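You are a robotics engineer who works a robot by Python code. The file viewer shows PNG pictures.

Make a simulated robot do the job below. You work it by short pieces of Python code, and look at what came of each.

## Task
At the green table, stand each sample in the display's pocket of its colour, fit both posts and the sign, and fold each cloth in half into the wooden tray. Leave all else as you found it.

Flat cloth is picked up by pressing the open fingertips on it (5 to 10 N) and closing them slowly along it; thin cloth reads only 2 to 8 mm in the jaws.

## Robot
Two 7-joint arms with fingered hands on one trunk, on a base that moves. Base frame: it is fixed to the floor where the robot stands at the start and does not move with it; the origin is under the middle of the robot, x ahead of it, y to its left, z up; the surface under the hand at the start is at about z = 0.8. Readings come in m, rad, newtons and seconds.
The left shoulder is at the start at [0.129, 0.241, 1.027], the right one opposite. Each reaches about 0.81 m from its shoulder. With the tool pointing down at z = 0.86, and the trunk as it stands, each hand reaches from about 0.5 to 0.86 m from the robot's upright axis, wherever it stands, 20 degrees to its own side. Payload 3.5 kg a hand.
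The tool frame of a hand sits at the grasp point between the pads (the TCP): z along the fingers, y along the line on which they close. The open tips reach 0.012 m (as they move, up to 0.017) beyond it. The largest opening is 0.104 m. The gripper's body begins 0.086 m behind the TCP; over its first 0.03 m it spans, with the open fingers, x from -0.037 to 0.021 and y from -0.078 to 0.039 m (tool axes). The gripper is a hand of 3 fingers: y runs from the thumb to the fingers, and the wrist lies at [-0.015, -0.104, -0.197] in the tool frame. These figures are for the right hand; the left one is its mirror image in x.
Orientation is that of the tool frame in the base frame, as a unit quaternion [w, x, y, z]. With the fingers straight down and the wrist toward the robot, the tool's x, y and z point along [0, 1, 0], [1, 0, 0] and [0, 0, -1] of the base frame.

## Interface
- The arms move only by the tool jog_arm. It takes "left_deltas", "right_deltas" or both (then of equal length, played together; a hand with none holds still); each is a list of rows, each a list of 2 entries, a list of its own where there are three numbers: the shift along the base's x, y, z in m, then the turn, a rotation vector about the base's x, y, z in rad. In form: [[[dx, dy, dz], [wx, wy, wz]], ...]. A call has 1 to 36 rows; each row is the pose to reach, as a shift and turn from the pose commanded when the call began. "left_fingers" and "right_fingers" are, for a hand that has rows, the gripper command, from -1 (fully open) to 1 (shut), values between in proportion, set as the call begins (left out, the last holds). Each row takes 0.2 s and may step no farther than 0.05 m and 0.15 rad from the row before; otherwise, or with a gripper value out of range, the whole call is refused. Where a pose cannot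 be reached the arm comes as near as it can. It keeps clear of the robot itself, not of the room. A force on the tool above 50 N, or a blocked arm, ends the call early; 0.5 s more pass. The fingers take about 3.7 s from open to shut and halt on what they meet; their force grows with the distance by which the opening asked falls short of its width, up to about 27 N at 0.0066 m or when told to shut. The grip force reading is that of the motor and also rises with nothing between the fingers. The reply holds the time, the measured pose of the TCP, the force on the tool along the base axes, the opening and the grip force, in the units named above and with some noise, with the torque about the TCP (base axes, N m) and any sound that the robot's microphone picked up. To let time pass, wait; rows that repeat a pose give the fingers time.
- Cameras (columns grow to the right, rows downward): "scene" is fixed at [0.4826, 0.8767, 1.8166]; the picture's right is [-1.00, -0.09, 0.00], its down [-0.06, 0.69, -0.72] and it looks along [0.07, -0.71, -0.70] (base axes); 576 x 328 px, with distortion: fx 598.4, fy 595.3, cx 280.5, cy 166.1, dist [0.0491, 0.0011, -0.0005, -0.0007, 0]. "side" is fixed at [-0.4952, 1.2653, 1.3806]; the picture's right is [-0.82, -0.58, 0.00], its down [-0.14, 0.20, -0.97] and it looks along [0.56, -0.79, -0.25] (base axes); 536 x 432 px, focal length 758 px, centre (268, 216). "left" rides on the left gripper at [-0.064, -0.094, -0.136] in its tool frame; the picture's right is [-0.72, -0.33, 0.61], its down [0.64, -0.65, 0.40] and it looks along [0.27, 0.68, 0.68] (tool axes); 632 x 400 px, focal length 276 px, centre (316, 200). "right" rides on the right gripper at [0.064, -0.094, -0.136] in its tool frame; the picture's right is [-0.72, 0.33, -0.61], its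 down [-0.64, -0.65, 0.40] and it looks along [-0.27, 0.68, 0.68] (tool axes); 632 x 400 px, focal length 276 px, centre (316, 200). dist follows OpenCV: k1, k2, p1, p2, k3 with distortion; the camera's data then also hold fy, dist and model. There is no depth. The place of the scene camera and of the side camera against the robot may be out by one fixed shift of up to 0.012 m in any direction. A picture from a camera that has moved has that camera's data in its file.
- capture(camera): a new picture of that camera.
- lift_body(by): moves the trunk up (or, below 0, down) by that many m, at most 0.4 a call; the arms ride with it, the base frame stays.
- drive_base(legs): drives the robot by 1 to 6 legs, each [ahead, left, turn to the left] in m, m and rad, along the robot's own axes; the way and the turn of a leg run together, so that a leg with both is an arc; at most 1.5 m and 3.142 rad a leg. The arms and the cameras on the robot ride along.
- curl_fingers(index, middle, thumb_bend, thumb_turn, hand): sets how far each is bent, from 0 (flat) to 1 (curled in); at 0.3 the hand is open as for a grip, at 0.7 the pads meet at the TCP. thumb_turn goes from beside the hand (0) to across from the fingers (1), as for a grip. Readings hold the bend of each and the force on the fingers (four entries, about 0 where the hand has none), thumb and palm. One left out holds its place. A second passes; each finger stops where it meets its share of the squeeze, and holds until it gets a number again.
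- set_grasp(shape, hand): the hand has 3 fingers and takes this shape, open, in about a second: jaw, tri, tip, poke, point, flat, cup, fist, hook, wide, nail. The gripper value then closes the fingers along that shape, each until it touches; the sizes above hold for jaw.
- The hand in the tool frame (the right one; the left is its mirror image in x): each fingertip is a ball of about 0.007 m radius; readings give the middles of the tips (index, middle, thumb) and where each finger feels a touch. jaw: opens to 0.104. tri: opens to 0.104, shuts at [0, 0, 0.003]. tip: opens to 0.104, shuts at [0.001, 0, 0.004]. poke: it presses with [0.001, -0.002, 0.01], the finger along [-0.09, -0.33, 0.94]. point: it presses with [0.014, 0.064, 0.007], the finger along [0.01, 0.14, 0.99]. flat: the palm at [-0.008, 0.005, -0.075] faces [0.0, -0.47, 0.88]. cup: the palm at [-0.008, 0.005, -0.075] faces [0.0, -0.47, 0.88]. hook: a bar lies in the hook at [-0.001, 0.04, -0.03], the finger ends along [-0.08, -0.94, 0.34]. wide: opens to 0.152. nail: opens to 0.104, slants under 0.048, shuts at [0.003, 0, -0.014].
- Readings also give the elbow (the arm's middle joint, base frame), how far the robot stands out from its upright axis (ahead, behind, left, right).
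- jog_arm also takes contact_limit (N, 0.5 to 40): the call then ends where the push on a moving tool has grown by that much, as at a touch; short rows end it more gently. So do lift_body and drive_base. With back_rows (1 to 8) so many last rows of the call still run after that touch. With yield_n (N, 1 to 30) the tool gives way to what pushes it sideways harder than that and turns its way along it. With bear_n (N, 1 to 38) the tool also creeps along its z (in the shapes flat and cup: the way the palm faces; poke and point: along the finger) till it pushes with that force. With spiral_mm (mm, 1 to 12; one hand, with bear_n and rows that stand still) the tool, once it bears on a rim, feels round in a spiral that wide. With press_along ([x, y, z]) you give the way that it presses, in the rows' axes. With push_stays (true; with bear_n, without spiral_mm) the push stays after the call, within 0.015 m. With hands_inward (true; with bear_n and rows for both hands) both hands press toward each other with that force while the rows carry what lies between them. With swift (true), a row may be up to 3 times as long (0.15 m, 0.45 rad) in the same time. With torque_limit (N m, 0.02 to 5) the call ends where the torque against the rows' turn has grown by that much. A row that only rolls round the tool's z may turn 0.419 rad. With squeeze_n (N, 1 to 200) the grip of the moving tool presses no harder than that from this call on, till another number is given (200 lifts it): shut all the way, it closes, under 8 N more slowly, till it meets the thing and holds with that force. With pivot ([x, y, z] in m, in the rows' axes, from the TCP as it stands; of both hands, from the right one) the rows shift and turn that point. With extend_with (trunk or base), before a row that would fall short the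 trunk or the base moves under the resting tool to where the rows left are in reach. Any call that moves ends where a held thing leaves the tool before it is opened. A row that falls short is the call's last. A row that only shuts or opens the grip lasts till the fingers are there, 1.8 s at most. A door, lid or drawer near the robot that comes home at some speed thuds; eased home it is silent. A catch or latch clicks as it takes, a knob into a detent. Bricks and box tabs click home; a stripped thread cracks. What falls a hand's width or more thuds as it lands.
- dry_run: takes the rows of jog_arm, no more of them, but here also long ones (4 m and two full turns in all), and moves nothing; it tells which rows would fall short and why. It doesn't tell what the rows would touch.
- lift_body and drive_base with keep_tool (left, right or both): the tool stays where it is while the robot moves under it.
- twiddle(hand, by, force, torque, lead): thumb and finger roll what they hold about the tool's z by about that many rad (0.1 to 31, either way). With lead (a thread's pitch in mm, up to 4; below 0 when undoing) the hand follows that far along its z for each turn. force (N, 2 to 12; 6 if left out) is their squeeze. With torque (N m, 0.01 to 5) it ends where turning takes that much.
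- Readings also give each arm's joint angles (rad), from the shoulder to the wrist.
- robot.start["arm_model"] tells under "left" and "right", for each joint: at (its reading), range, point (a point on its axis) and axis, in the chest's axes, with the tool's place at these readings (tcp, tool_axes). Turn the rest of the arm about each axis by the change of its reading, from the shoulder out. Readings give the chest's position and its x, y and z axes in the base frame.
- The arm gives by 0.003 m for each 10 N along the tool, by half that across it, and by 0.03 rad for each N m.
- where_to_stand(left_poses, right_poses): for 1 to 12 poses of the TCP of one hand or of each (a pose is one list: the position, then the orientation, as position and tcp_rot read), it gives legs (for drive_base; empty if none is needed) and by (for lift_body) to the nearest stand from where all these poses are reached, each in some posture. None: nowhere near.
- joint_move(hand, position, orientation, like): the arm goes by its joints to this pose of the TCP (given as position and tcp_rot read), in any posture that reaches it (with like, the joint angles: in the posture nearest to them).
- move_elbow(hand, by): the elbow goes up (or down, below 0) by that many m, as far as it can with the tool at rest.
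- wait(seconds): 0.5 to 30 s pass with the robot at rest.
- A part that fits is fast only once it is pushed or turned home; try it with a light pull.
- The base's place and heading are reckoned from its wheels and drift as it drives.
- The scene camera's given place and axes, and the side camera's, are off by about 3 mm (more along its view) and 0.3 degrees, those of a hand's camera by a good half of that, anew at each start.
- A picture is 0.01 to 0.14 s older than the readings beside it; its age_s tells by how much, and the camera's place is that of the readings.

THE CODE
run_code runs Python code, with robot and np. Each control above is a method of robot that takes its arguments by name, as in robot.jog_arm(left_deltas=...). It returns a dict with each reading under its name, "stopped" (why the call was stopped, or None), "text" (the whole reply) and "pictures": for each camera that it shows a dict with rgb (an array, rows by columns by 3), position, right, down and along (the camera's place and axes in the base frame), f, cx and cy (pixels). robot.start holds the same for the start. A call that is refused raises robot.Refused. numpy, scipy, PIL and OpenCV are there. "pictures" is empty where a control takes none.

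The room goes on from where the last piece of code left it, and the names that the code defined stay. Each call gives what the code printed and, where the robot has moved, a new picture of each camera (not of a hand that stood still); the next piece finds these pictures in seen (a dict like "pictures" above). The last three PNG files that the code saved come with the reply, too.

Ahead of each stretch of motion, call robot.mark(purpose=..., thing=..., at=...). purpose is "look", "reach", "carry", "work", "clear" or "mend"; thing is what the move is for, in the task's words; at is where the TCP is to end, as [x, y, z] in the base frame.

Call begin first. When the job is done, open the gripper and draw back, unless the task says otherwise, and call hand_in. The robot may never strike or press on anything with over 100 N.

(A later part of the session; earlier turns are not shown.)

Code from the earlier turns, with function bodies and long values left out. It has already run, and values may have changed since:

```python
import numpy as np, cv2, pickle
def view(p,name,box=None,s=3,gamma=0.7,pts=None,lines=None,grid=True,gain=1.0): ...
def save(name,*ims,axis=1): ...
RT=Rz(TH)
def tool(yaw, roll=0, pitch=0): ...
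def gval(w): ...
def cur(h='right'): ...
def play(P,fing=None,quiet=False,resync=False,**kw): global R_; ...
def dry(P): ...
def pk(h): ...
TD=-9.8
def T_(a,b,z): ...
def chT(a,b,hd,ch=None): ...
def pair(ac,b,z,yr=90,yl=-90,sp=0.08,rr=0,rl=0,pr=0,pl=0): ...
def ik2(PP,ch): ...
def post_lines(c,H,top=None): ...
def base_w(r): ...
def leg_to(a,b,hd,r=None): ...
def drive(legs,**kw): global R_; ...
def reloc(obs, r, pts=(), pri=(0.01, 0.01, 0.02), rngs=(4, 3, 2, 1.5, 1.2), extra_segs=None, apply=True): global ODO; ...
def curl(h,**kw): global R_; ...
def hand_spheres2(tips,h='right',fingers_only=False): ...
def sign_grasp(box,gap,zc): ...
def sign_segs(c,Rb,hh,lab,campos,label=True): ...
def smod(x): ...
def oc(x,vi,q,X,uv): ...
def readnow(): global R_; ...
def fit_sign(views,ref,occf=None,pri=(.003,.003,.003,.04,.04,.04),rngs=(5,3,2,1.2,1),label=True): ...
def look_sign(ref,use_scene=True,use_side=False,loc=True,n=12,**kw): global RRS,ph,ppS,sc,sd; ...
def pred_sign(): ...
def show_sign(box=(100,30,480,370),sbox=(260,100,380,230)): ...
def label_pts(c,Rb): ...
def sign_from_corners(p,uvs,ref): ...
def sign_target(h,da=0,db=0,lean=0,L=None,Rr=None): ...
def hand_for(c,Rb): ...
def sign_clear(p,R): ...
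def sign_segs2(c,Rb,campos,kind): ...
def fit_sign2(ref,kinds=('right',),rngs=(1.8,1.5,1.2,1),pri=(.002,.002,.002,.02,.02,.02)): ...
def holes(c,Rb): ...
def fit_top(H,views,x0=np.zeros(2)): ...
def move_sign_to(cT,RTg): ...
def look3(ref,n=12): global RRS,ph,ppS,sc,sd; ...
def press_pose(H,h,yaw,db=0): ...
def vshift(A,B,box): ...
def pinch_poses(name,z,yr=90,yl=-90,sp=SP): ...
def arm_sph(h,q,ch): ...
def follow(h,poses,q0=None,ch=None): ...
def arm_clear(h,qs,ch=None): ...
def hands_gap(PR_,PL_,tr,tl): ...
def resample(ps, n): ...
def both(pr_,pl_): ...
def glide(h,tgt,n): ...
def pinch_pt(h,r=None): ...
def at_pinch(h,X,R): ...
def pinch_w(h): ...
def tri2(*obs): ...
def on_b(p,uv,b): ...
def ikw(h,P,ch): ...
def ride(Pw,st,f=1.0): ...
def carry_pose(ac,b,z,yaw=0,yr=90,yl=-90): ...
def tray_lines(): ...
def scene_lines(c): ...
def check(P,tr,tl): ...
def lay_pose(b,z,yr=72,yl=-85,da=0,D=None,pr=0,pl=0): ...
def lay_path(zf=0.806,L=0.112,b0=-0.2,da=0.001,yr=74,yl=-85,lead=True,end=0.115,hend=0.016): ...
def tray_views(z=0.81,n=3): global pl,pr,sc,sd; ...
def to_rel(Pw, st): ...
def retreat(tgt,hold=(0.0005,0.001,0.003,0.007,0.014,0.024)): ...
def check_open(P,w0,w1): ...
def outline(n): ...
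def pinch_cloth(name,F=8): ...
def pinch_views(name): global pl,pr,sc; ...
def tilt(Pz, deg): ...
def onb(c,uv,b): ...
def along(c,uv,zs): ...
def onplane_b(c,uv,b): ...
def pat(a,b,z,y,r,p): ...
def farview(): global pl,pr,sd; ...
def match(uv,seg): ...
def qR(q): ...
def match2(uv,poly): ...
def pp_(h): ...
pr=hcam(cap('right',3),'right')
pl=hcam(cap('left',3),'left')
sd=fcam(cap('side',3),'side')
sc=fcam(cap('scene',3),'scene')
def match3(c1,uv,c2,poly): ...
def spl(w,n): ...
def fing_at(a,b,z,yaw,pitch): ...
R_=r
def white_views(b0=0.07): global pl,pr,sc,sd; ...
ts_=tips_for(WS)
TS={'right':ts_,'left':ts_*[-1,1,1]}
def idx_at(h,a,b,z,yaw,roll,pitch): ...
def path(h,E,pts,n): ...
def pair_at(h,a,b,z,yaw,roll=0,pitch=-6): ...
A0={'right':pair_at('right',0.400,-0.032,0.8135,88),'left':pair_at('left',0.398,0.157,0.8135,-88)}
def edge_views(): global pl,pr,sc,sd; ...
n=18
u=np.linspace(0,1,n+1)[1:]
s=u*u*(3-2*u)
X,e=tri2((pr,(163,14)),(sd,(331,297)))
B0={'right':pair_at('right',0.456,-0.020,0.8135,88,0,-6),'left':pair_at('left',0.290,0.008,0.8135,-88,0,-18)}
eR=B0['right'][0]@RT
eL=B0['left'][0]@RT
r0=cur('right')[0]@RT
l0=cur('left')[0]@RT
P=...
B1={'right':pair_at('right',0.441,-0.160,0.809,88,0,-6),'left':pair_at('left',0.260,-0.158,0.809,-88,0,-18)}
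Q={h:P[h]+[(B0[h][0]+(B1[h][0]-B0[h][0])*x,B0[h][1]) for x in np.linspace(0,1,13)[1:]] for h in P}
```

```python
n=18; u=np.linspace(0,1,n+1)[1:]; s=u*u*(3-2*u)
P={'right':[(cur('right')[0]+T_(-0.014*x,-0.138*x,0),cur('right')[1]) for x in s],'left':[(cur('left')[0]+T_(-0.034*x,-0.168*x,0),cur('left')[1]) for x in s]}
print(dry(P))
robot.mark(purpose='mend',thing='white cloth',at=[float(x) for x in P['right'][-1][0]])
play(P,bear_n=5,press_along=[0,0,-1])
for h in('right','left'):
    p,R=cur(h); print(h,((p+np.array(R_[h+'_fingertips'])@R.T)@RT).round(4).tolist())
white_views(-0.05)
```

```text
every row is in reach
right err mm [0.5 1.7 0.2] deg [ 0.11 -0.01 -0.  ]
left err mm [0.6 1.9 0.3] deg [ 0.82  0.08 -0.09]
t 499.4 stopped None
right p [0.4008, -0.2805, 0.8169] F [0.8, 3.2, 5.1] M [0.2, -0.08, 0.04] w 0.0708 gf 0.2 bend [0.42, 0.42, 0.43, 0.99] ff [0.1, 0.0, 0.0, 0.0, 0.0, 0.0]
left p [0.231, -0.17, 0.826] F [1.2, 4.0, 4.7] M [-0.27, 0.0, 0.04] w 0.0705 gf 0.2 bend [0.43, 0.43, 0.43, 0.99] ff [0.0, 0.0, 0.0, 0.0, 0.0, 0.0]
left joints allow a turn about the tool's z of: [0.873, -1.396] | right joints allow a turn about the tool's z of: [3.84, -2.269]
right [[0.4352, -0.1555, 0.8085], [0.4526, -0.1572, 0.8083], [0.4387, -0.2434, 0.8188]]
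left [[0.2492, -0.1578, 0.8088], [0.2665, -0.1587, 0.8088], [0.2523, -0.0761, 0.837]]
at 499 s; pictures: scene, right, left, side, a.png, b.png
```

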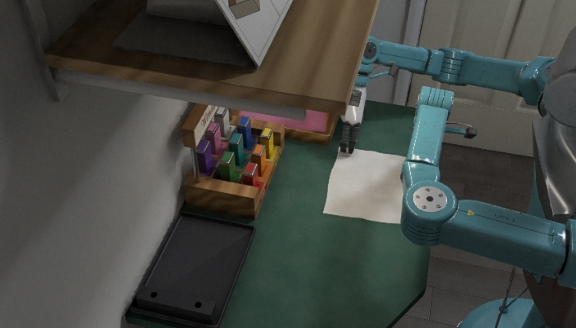

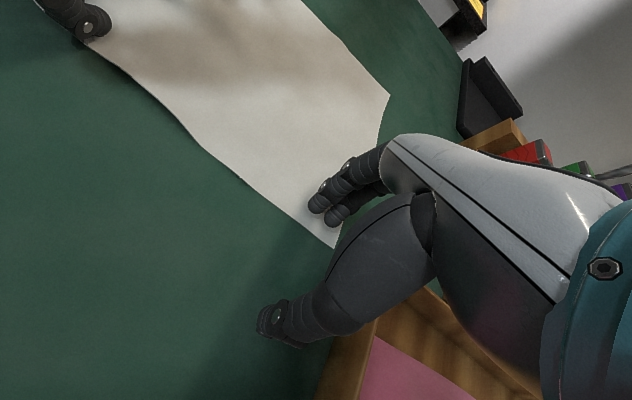

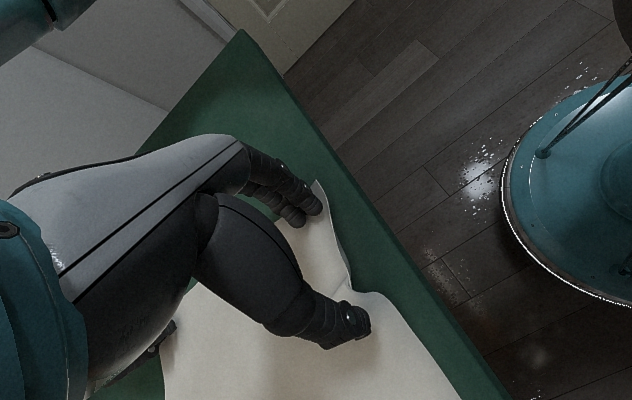

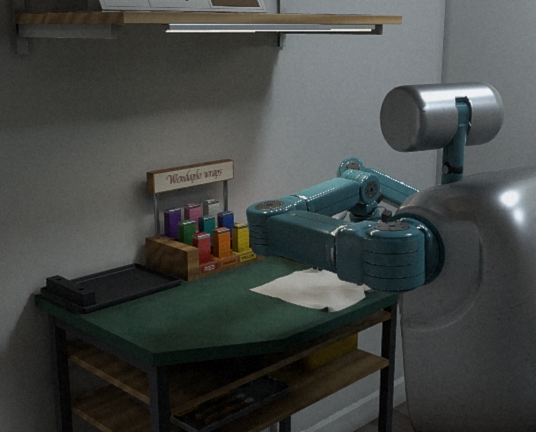

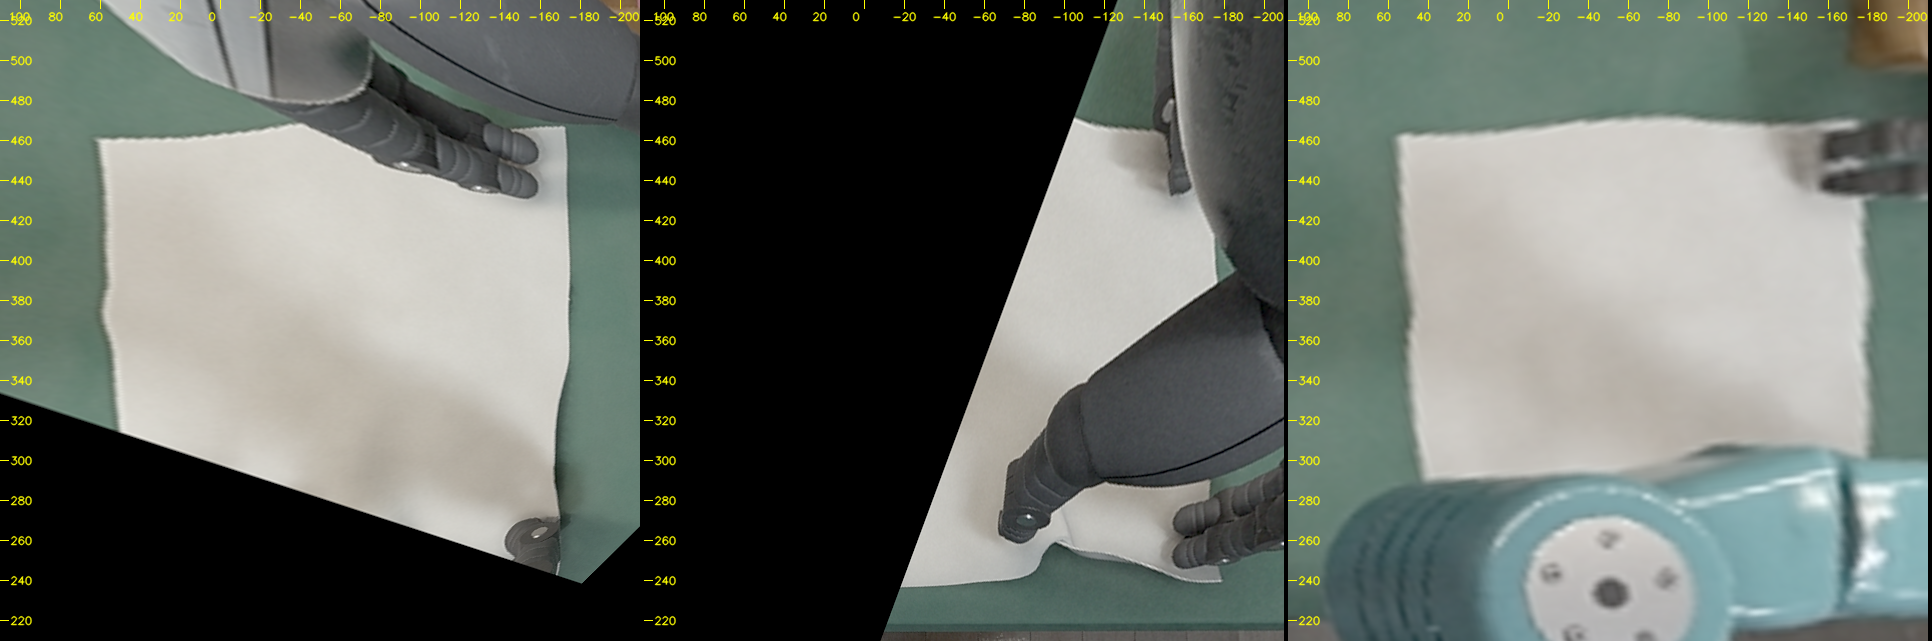

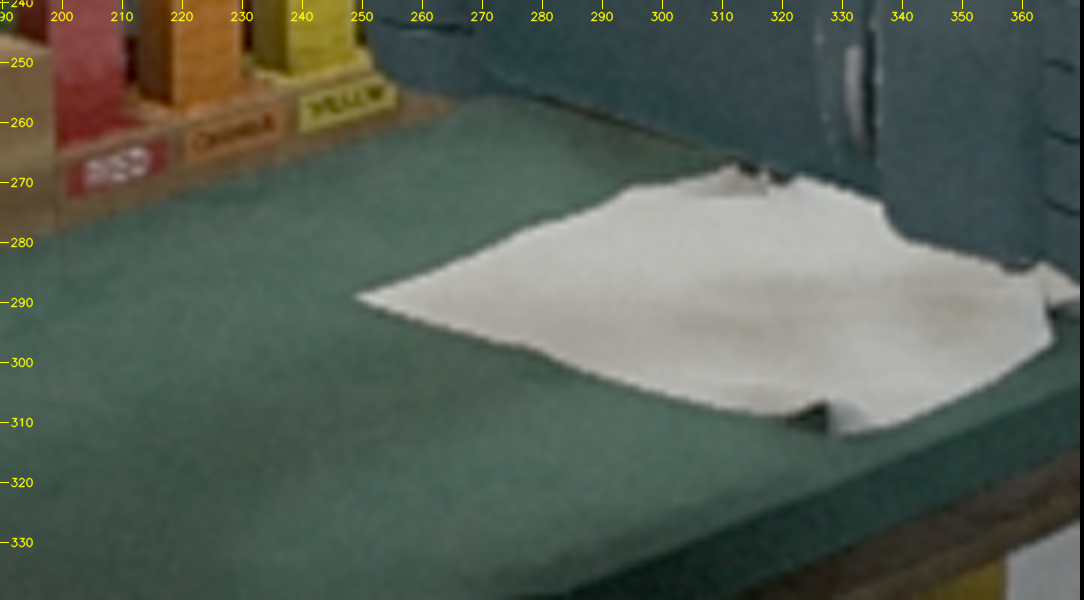

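```python
WO=0.042
H0={'right':(T_(0.438,-0.048,0.862),tool(TD+90,0,0.2)),'left':(T_(0.275,-0.056,0.875),tool(TD-89,0,0))}
r0=cur('right')[0]@RT; l0=cur('left')[0]@RT
P={'right':path('right',H0['right'],[r0+[0,0.002,0.028],r0+[0,0.05,0.052],[0.438,-0.085,0.868]],12),'left':path('left',H0['left'],[l0+[0,0,0.026],l0+[0.004,0.02,0.048],[0.27,-0.072,0.877]],12)}
print(dry(P))
robot.mark(purpose='reach',thing='white cloth',at=[float(x) for x in H0['right'][0]])
play({h:P[h][:2] for h in P},resync=True,quiet=True)
play({h:P[h][2:] for h in P},{'right':gval(WO),'left':gval(WO)})
white_views(-0.06)
save('b.png',view(pl,None,(300,130,632,400),s=3,gamma=0.7),view(sd,None,(300,270,390,320),s=9,gamma=0.7))
```

```text
every row is in reach
right err mm [-0.2 -0.   0.1] deg [-0.19  0.15  0.05]
left err mm [ 0.1 -0.   0.2] deg [-0.03 -0.34 -0.03]
t 502.9 stopped None
right p [0.4245, -0.1317, 0.8621] F [-0.3, 0.5, 0.0] M [-0.06, -0.07, -0.05] w 0.0414 gf 0.0 bend [0.54, 0.54, 0.56, 1.0] ff [0.0, 0.1, 0.1, 0.0, 0.0, 0.1]
left p [0.2628, -0.1115, 0.8752] F [-0.4, -0.7, 1.1] M [0.18, -0.1, 0.01] w 0.0432 gf 0.2 bend [0.54, 0.54, 0.52, 1.0] ff [0.0, 0.0, 0.0, 0.1, 0.0, 0.0]
left joints allow a turn about the tool's z of: [2.269, -2.967] | right joints allow a turn about the tool's z of: [1.745, -1.222]
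at 503 s; pictures: scene, right, left, side, a.png, b.png
```

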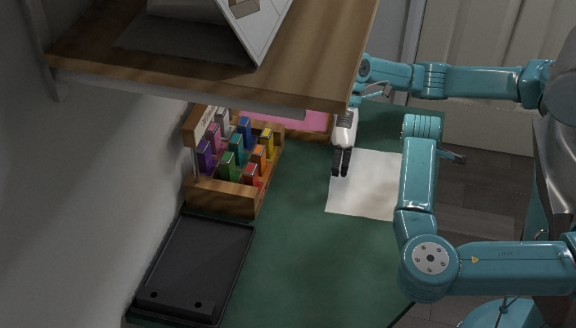

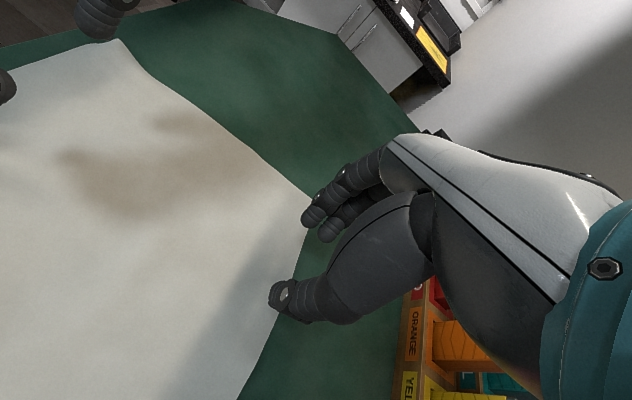

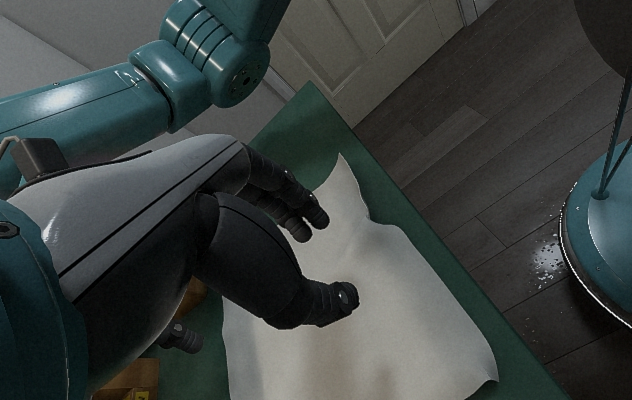

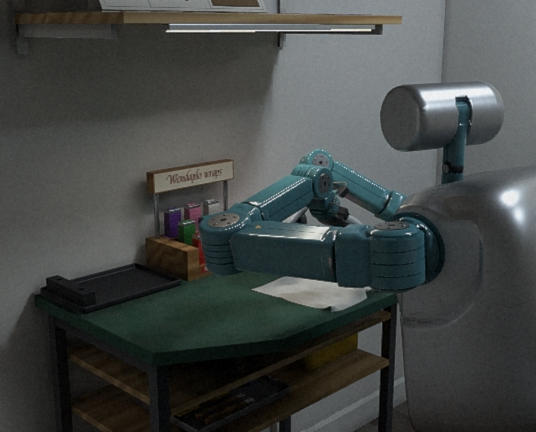

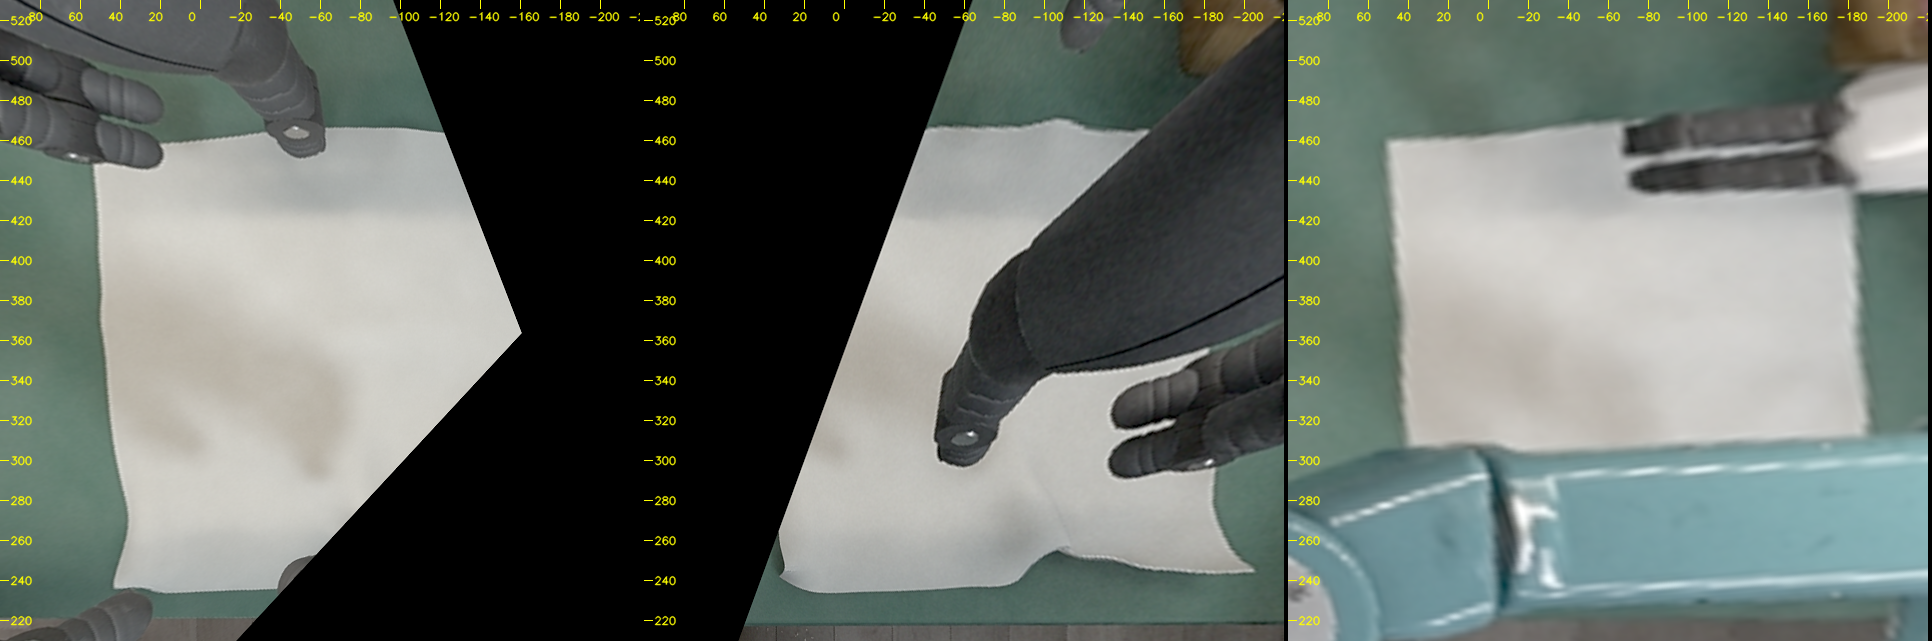

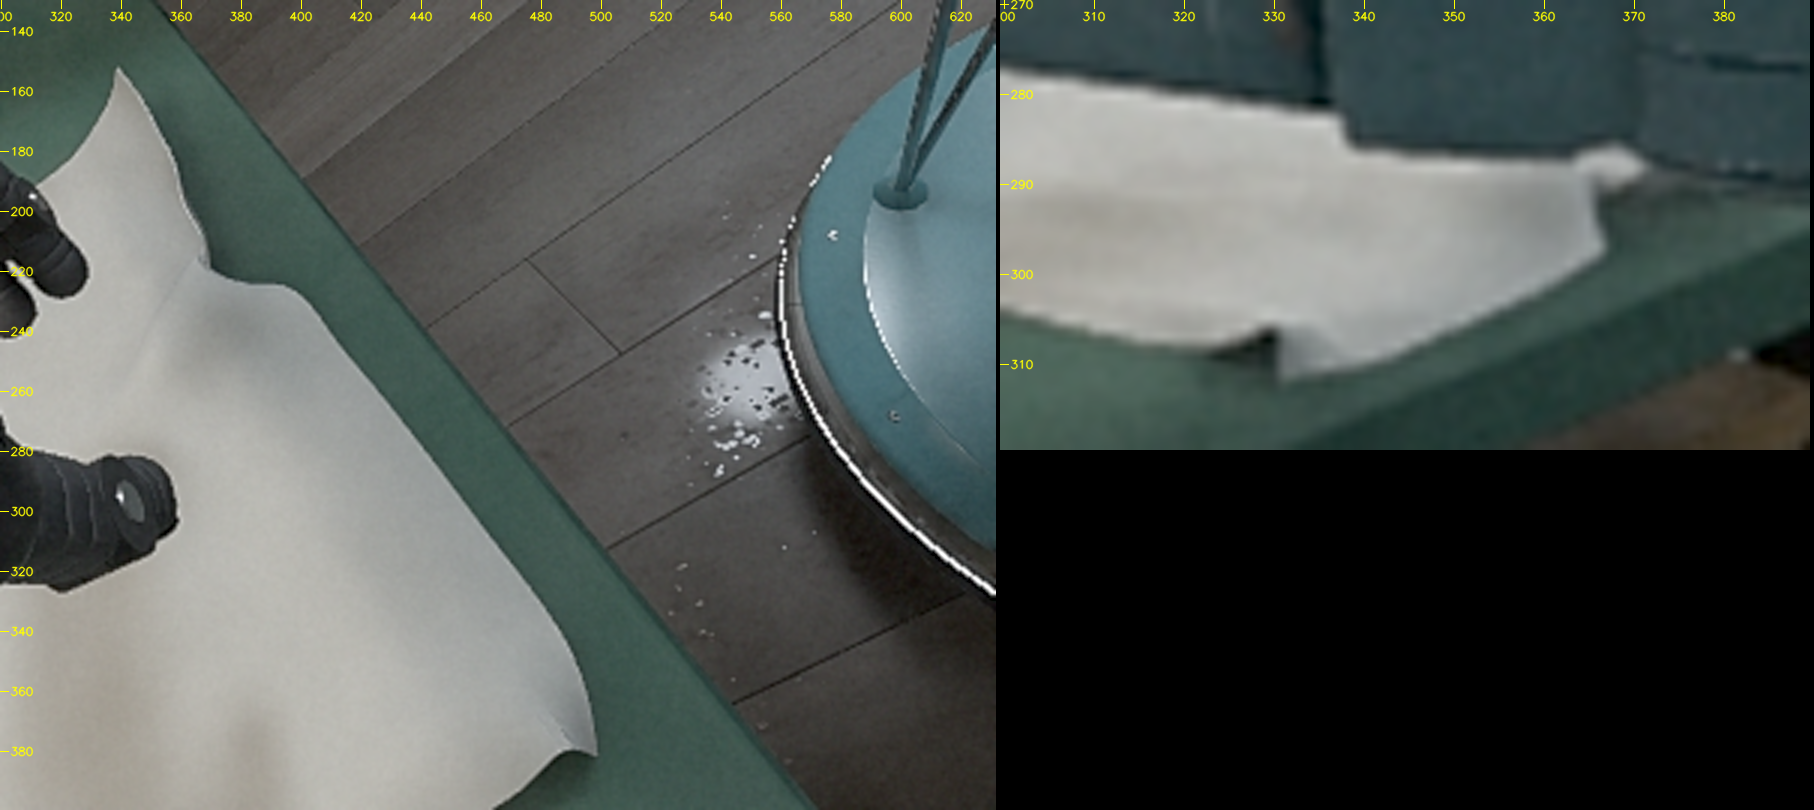

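```python
D_={}
for h,(a,b,y,pt) in {'right':(0.437,-0.0505,94,0.2),'left':(0.288,-0.0615,-86,0.1)}.items():
    t=np.array(R_[h+'_fingertips']); R=tool(TD+y,0,pt); g=np.array([0,(t[2,1]+(t[0,1]+t[1,1])/2)/2,0])
    D_[h]=(T_(a,b,0.817)-R@g,R); print(h,((D_[h][0]+t@R.T)@RT).round(4).tolist())
P={h:glide(h,D_[h],7) for h in D_}
print(dry(P))
robot.mark(purpose='reach',thing='white cloth',at=[float(x) for x in D_['right'][0]])
play(P)
robot.mark(purpose='work',thing='white cloth',at=[float(x) for x in D_['right'][0]-[0,0,0.005]])
play({h:[cur(h)]*5 for h in D_},bear_n=8)
play({h:[cur(h)]*10 for h in D_},{'right':1,'left':1},bear_n=8,squeeze_n=15)
for h in D_: print(h,R_[h+'_fingertips'])
white_views(-0.06)
save('b.png',view(pl,None,(150,130,410,400),s=3.5,gamma=0.7),view(pr,None,(150,130,370,340),s=4.4,gamma=0.9))
```

```text
right [[0.429, -0.0222, 0.8134], [0.446, -0.0217, 0.8141], [0.439, -0.0789, 0.8142]]
left [[0.2838, -0.0902, 0.8132], [0.3009, -0.09, 0.8141], [0.2859, -0.0327, 0.8136]]
every row is in reach
right err mm [ 0.2  0.1 -0.4] deg [-0.08  0.01 -0.15]
left err mm [-0.1 -0.1  0.2] deg [ 0.21 -0.02 -0.15]
t 504.8 stopped None
right p [0.4235, -0.1334, 0.8166] F [0.6, -0.5, 0.2] M [0.04, 0.08, 0.06] w 0.0414 gf 0.2 bend [0.54, 0.54, 0.56, 1.0] ff [0.1, 0.0, 0.0, 0.0, 0.1, 0.1]
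left p [0.2745, -0.1193, 0.8172] F [-0.4, -0.6, 0.6] M [0.12, -0.04, 0.01] w 0.0432 gf 0.0 bend [0.54, 0.54, 0.52, 1.0] ff [0.0, 0.0, 0.1, 0.1, 0.0, 0.0]
left joints allow a turn about the tool's z of: [2.094, -2.793] | right joints allow a turn about the tool's z of: [1.222, -1.396]
right err mm [ 0.1  1.1 -4.9] deg [ 0.13 -0.23 -0.15]
left err mm [ 0.1 -0.4 -4.2] deg [-0.26 -0.22 -0.04]
t 506.3 stopped None
right p [0.4234, -0.1324, 0.8121] F [1.5, 0.0, 8.2] M [0.11, 0.07, 0.04] w 0.0426 gf 0.1 bend [0.54, 0.54, 0.52, 1.0] ff [0.1, 0.0, 0.0, 0.0, 0.0, 0.1]
left p [0.2747, -0.1196, 0.8128] F [-0.5, 0.4, 10.4] M [0.28, -0.05, 0.04] w 0.0408 gf 0.0 bend [0.54, 0.54, 0.55, 1.0] ff [0.0, 0.1, 0.2, 0.0, 3.2, 0.0]
left joints allow a turn about the tool's z of: [2.094, -2.793] | right joints allow a turn about the tool's z of: [1.222, -1.396]
right err mm [-0.2  1.1  0.4] deg [-0.   -0.    0.11]
left err mm [ 0.6 -0.3  0.3] deg [ 0.23  0.1  -0.11]
t 508.8 stopped stopped in row 1 (right hand): the held thing left the tool; the commanded pose is now the measured one
right p [0.4232, -0.1313, 0.8125] F [0.6, 1.8, 3.8] M [0.15, 0.02, 0.04] w 0.0072 gf 0.2 bend [0.68, 0.61, 0.69, 1.0] ff [0.0, 0.0, 0.1, 0.0, 0.0, 0.1]
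left p [0.2753, -0.1199, 0.8131] F [-0.4, -0.3, 0.7] M [0.05, -0.08, 0.01] w 0.0003 gf 2.9 bend [0.65, 0.7, 0.71, 1.0] ff [0.0, 0.0, 0.0, 0.0, 0.0, 0.0]
left joints allow a turn about the tool's z of: [2.094, -2.793] | right joints allow a turn about the tool's z of: [1.222, -1.396] | stopped in row 1 (right hand): the held thing left the tool; the commanded pose is now the measured one
right [[0.0055, 0.0086, 0.0051], [-0.0104, 0.0189, 0.0037], [-0.0001, -0.0081, 0.0029]]
left [[-0.0064, 0.0135, 0.0037], [0.0115, 0.0073, 0.0039], [-0.0001, -0.0011, 0.0033]]
at 509 s; pictures: scene, right, left, side, a.png, b.png
```

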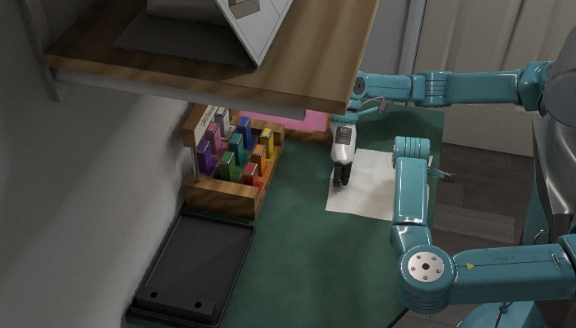

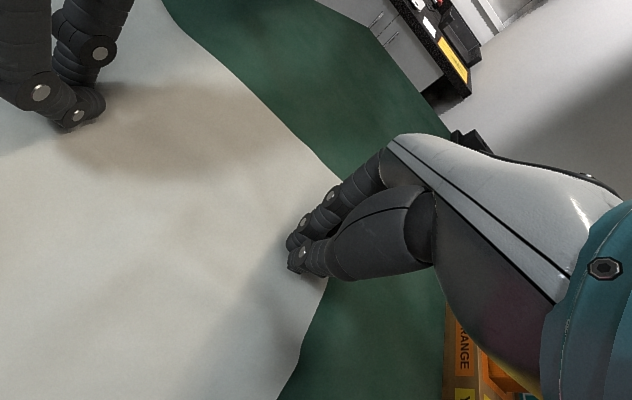

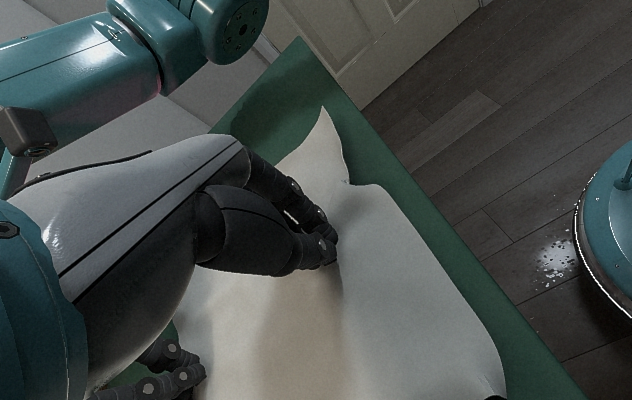

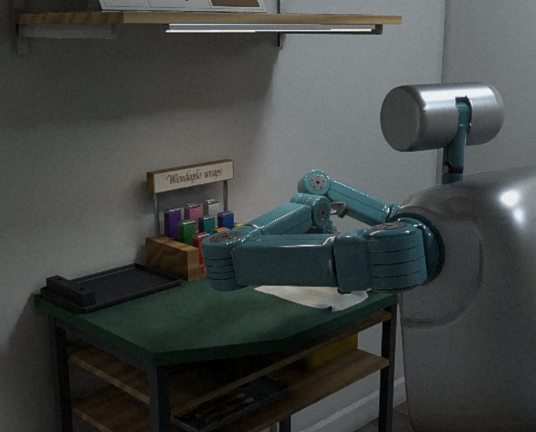

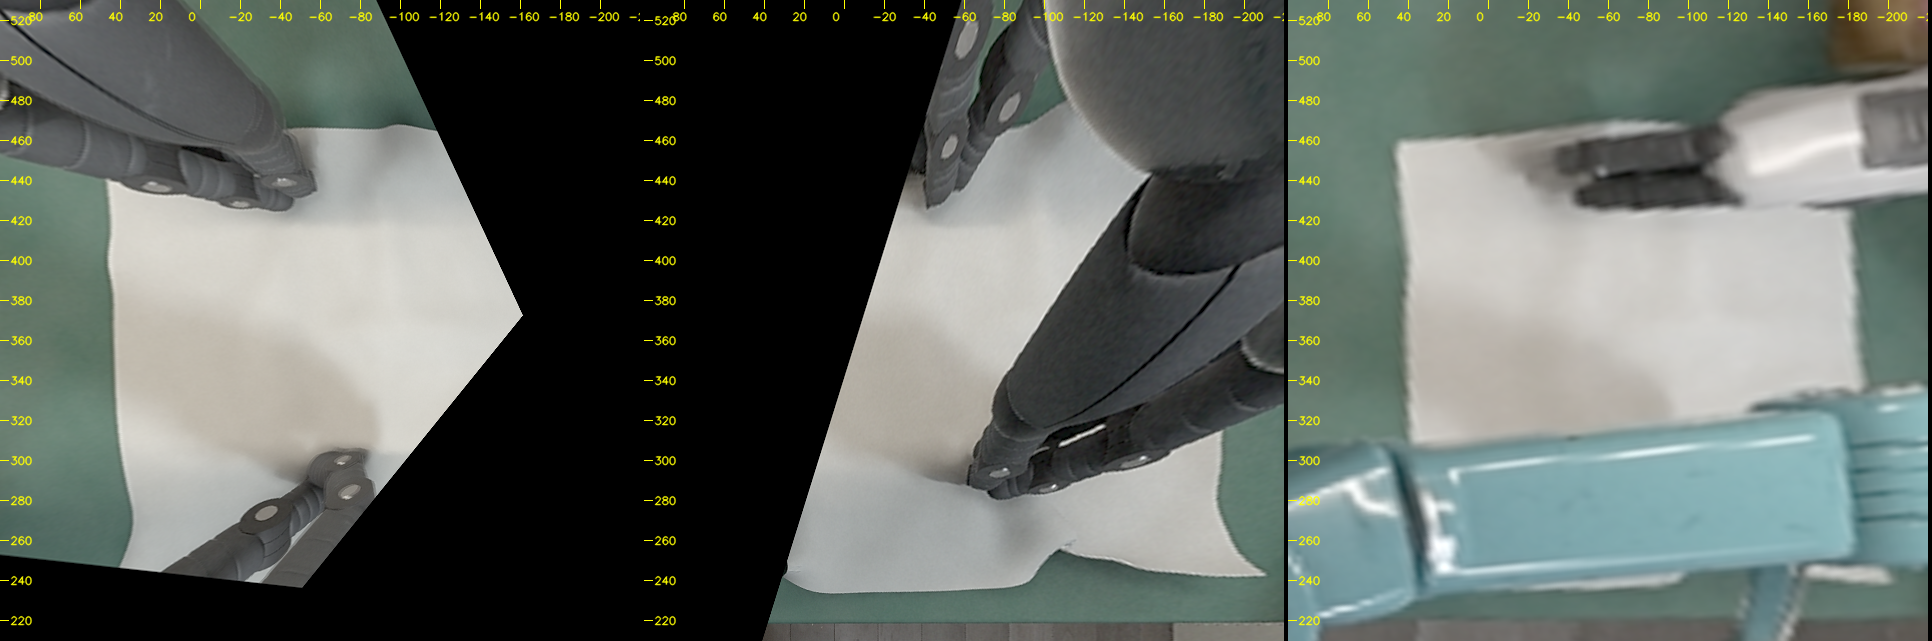

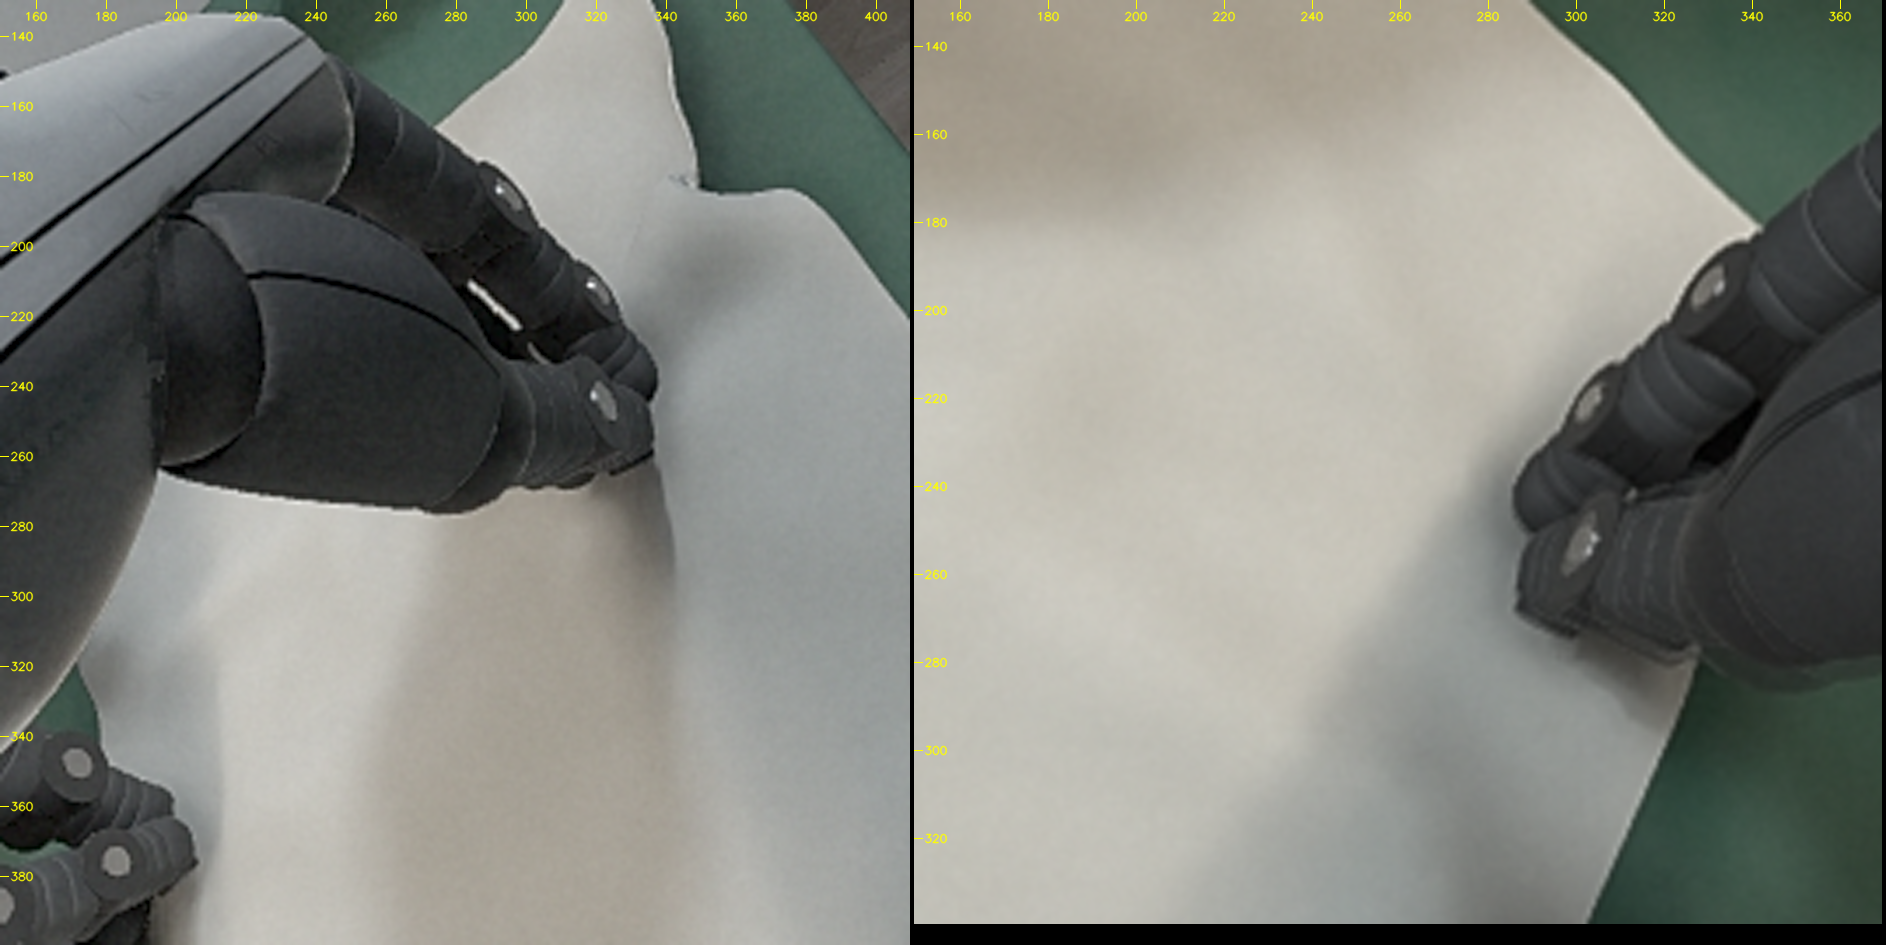

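```python
D_={}
for h,(a,b,y,pt) in {'right':(0.436,-0.055,94,0.2),'left':(0.280,-0.063,-86,0.1)}.items():
    R=tool(TD+y,0,pt); D_[h]=(T_(a,b,0.8165),R)
P={}
for h in D_:
    p,R=cur(h); g=glide(h,D_[h],14); up=np.interp(np.arange(14),[0,2,5,10,13],[0.007,0.016,0.02,0.014,0])
    P[h]=[(q+[0,0,z],Rq) for (q,Rq),z in zip(g,up)]
robot.mark(purpose='mend',thing='white cloth',at=[float(x) for x in D_['right'][0]])
play(P,{'right':gval(0.088),'left':gval(0.088)},resync=True)
robot.mark(purpose='work',thing='white cloth',at=[float(x) for x in D_['right'][0]-[0,0,0.005]])
play({h:[cur(h)]*5 for h in D_},bear_n=7)
for h in('right','left'):
    p,R=cur(h); print(h,((p+np.array(R_[h+'_fingertips'])@R.T)@RT).round(4).tolist())
play({h:[cur(h)]*4 for h in D_},{'right':gval(0.071),'left':gval(0.071)},bear_n=7)
for h in('right','left'):
    p,R=cur(h); print(h,((p+np.array(R_[h+'_fingertips'])@R.T)@RT).round(4).tolist())
white_views(-0.06)
save('b.png',view(pl,None,(150,100,450,400),s=3,gamma=0.7),view(pr,None,(50,80,400,400),s=2.8,gamma=0.9))
```

```text
right err mm [ 0.  -0.9 -2.7] deg [-0.08  0.01 -0.04]
left err mm [-0.   0.  -0.6] deg [-0.01 -0.   -0.15]
t 512.6 stopped None
right p [0.4215, -0.1391, 0.8138] F [0.7, 0.1, 0.0] M [0.0, 0.08, 0.07] w 0.0873 gf 0.1 bend [0.36, 0.36, 0.37, 0.98] ff [0.0, 0.0, 0.1, 0.0, 0.0, 0.0]
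left p [0.2664, -0.1192, 0.8159] F [-0.2, -0.5, 0.6] M [0.09, -0.03, 0.01] w 0.0888 gf 0.0 bend [0.36, 0.36, 0.36, 0.98] ff [0.1, 0.0, 0.1, 0.0, 0.1, 0.0]
left joints allow a turn about the tool's z of: [2.094, -2.793] | right joints allow a turn about the tool's z of: [1.396, -1.396]
right err mm [ 0.2  0.2 -2.3] deg [ 0.44 -0.37 -0.  ]
left err mm [-0.5 -0.2 -3.9] deg [-0.36 -0.21  0.11]
t 514.1 stopped None
right p [0.4217, -0.1389, 0.8115] F [0.6, -0.5, 7.7] M [0.15, 0.05, 0.07] w 0.087 gf 0.1 bend [0.36, 0.36, 0.37, 0.98] ff [0.1, 0.0, 0.0, 0.0, 0.0, 0.0]
left p [0.2659, -0.1194, 0.812] F [-0.2, -0.3, 6.4] M [-0.02, -0.13, 0.06] w 0.0882 gf 0.0 bend [0.36, 0.36, 0.36, 0.98] ff [0.1, 0.0, 0.0, 0.0, 0.0, 0.0]
left joints allow a turn about the tool's z of: [2.094, -2.793] | right joints allow a turn about the tool's z of: [1.396, -1.396]
right [[0.4275, -0.005, 0.8082], [0.4439, -0.0038, 0.8084], [0.4397, -0.107, 0.808]]
left [[0.2773, -0.1151, 0.809], [0.2946, -0.1134, 0.8091], [0.2753, -0.0114, 0.8084]]
right err mm [-0.1  1.2  0.5] deg [-0.23  0.01 -0.  ]
left err mm [-0.2 -1.2  0.2] deg [-0.11  0.01 -0.11]
t 516.2 stopped None
right p [0.4216, -0.1377, 0.812] F [0.2, 1.8, 4.8] M [0.2, -0.06, 0.03] w 0.0474 gf 0.9 bend [0.55, 0.48, 0.54, 1.0] ff [0.0, 0.0, 0.1, 0.0, 0.0, 0.0]
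left p [0.2657, -0.1206, 0.8122] F [0.1, -2.7, 6.0] M [-0.03, -0.03, -0.01] w 0.0477 gf 1.3 bend [0.53, 0.48, 0.54, 1.0] ff [0.0, 0.1, 0.0, 0.0, 0.6, 0.1]
left joints allow a turn about the tool's z of: [2.094, -2.793] | right joints allow a turn about the tool's z of: [1.396, -1.396]
right [[0.4277, -0.0266, 0.8098], [0.4448, -0.0179, 0.8084], [0.4387, -0.0809, 0.8099]]
left [[0.2766, -0.0929, 0.8093], [0.2921, -0.0995, 0.8078], [0.2775, -0.0396, 0.81]]
at 517 s; pictures: scene, right, left, side, a.png, b.png
```

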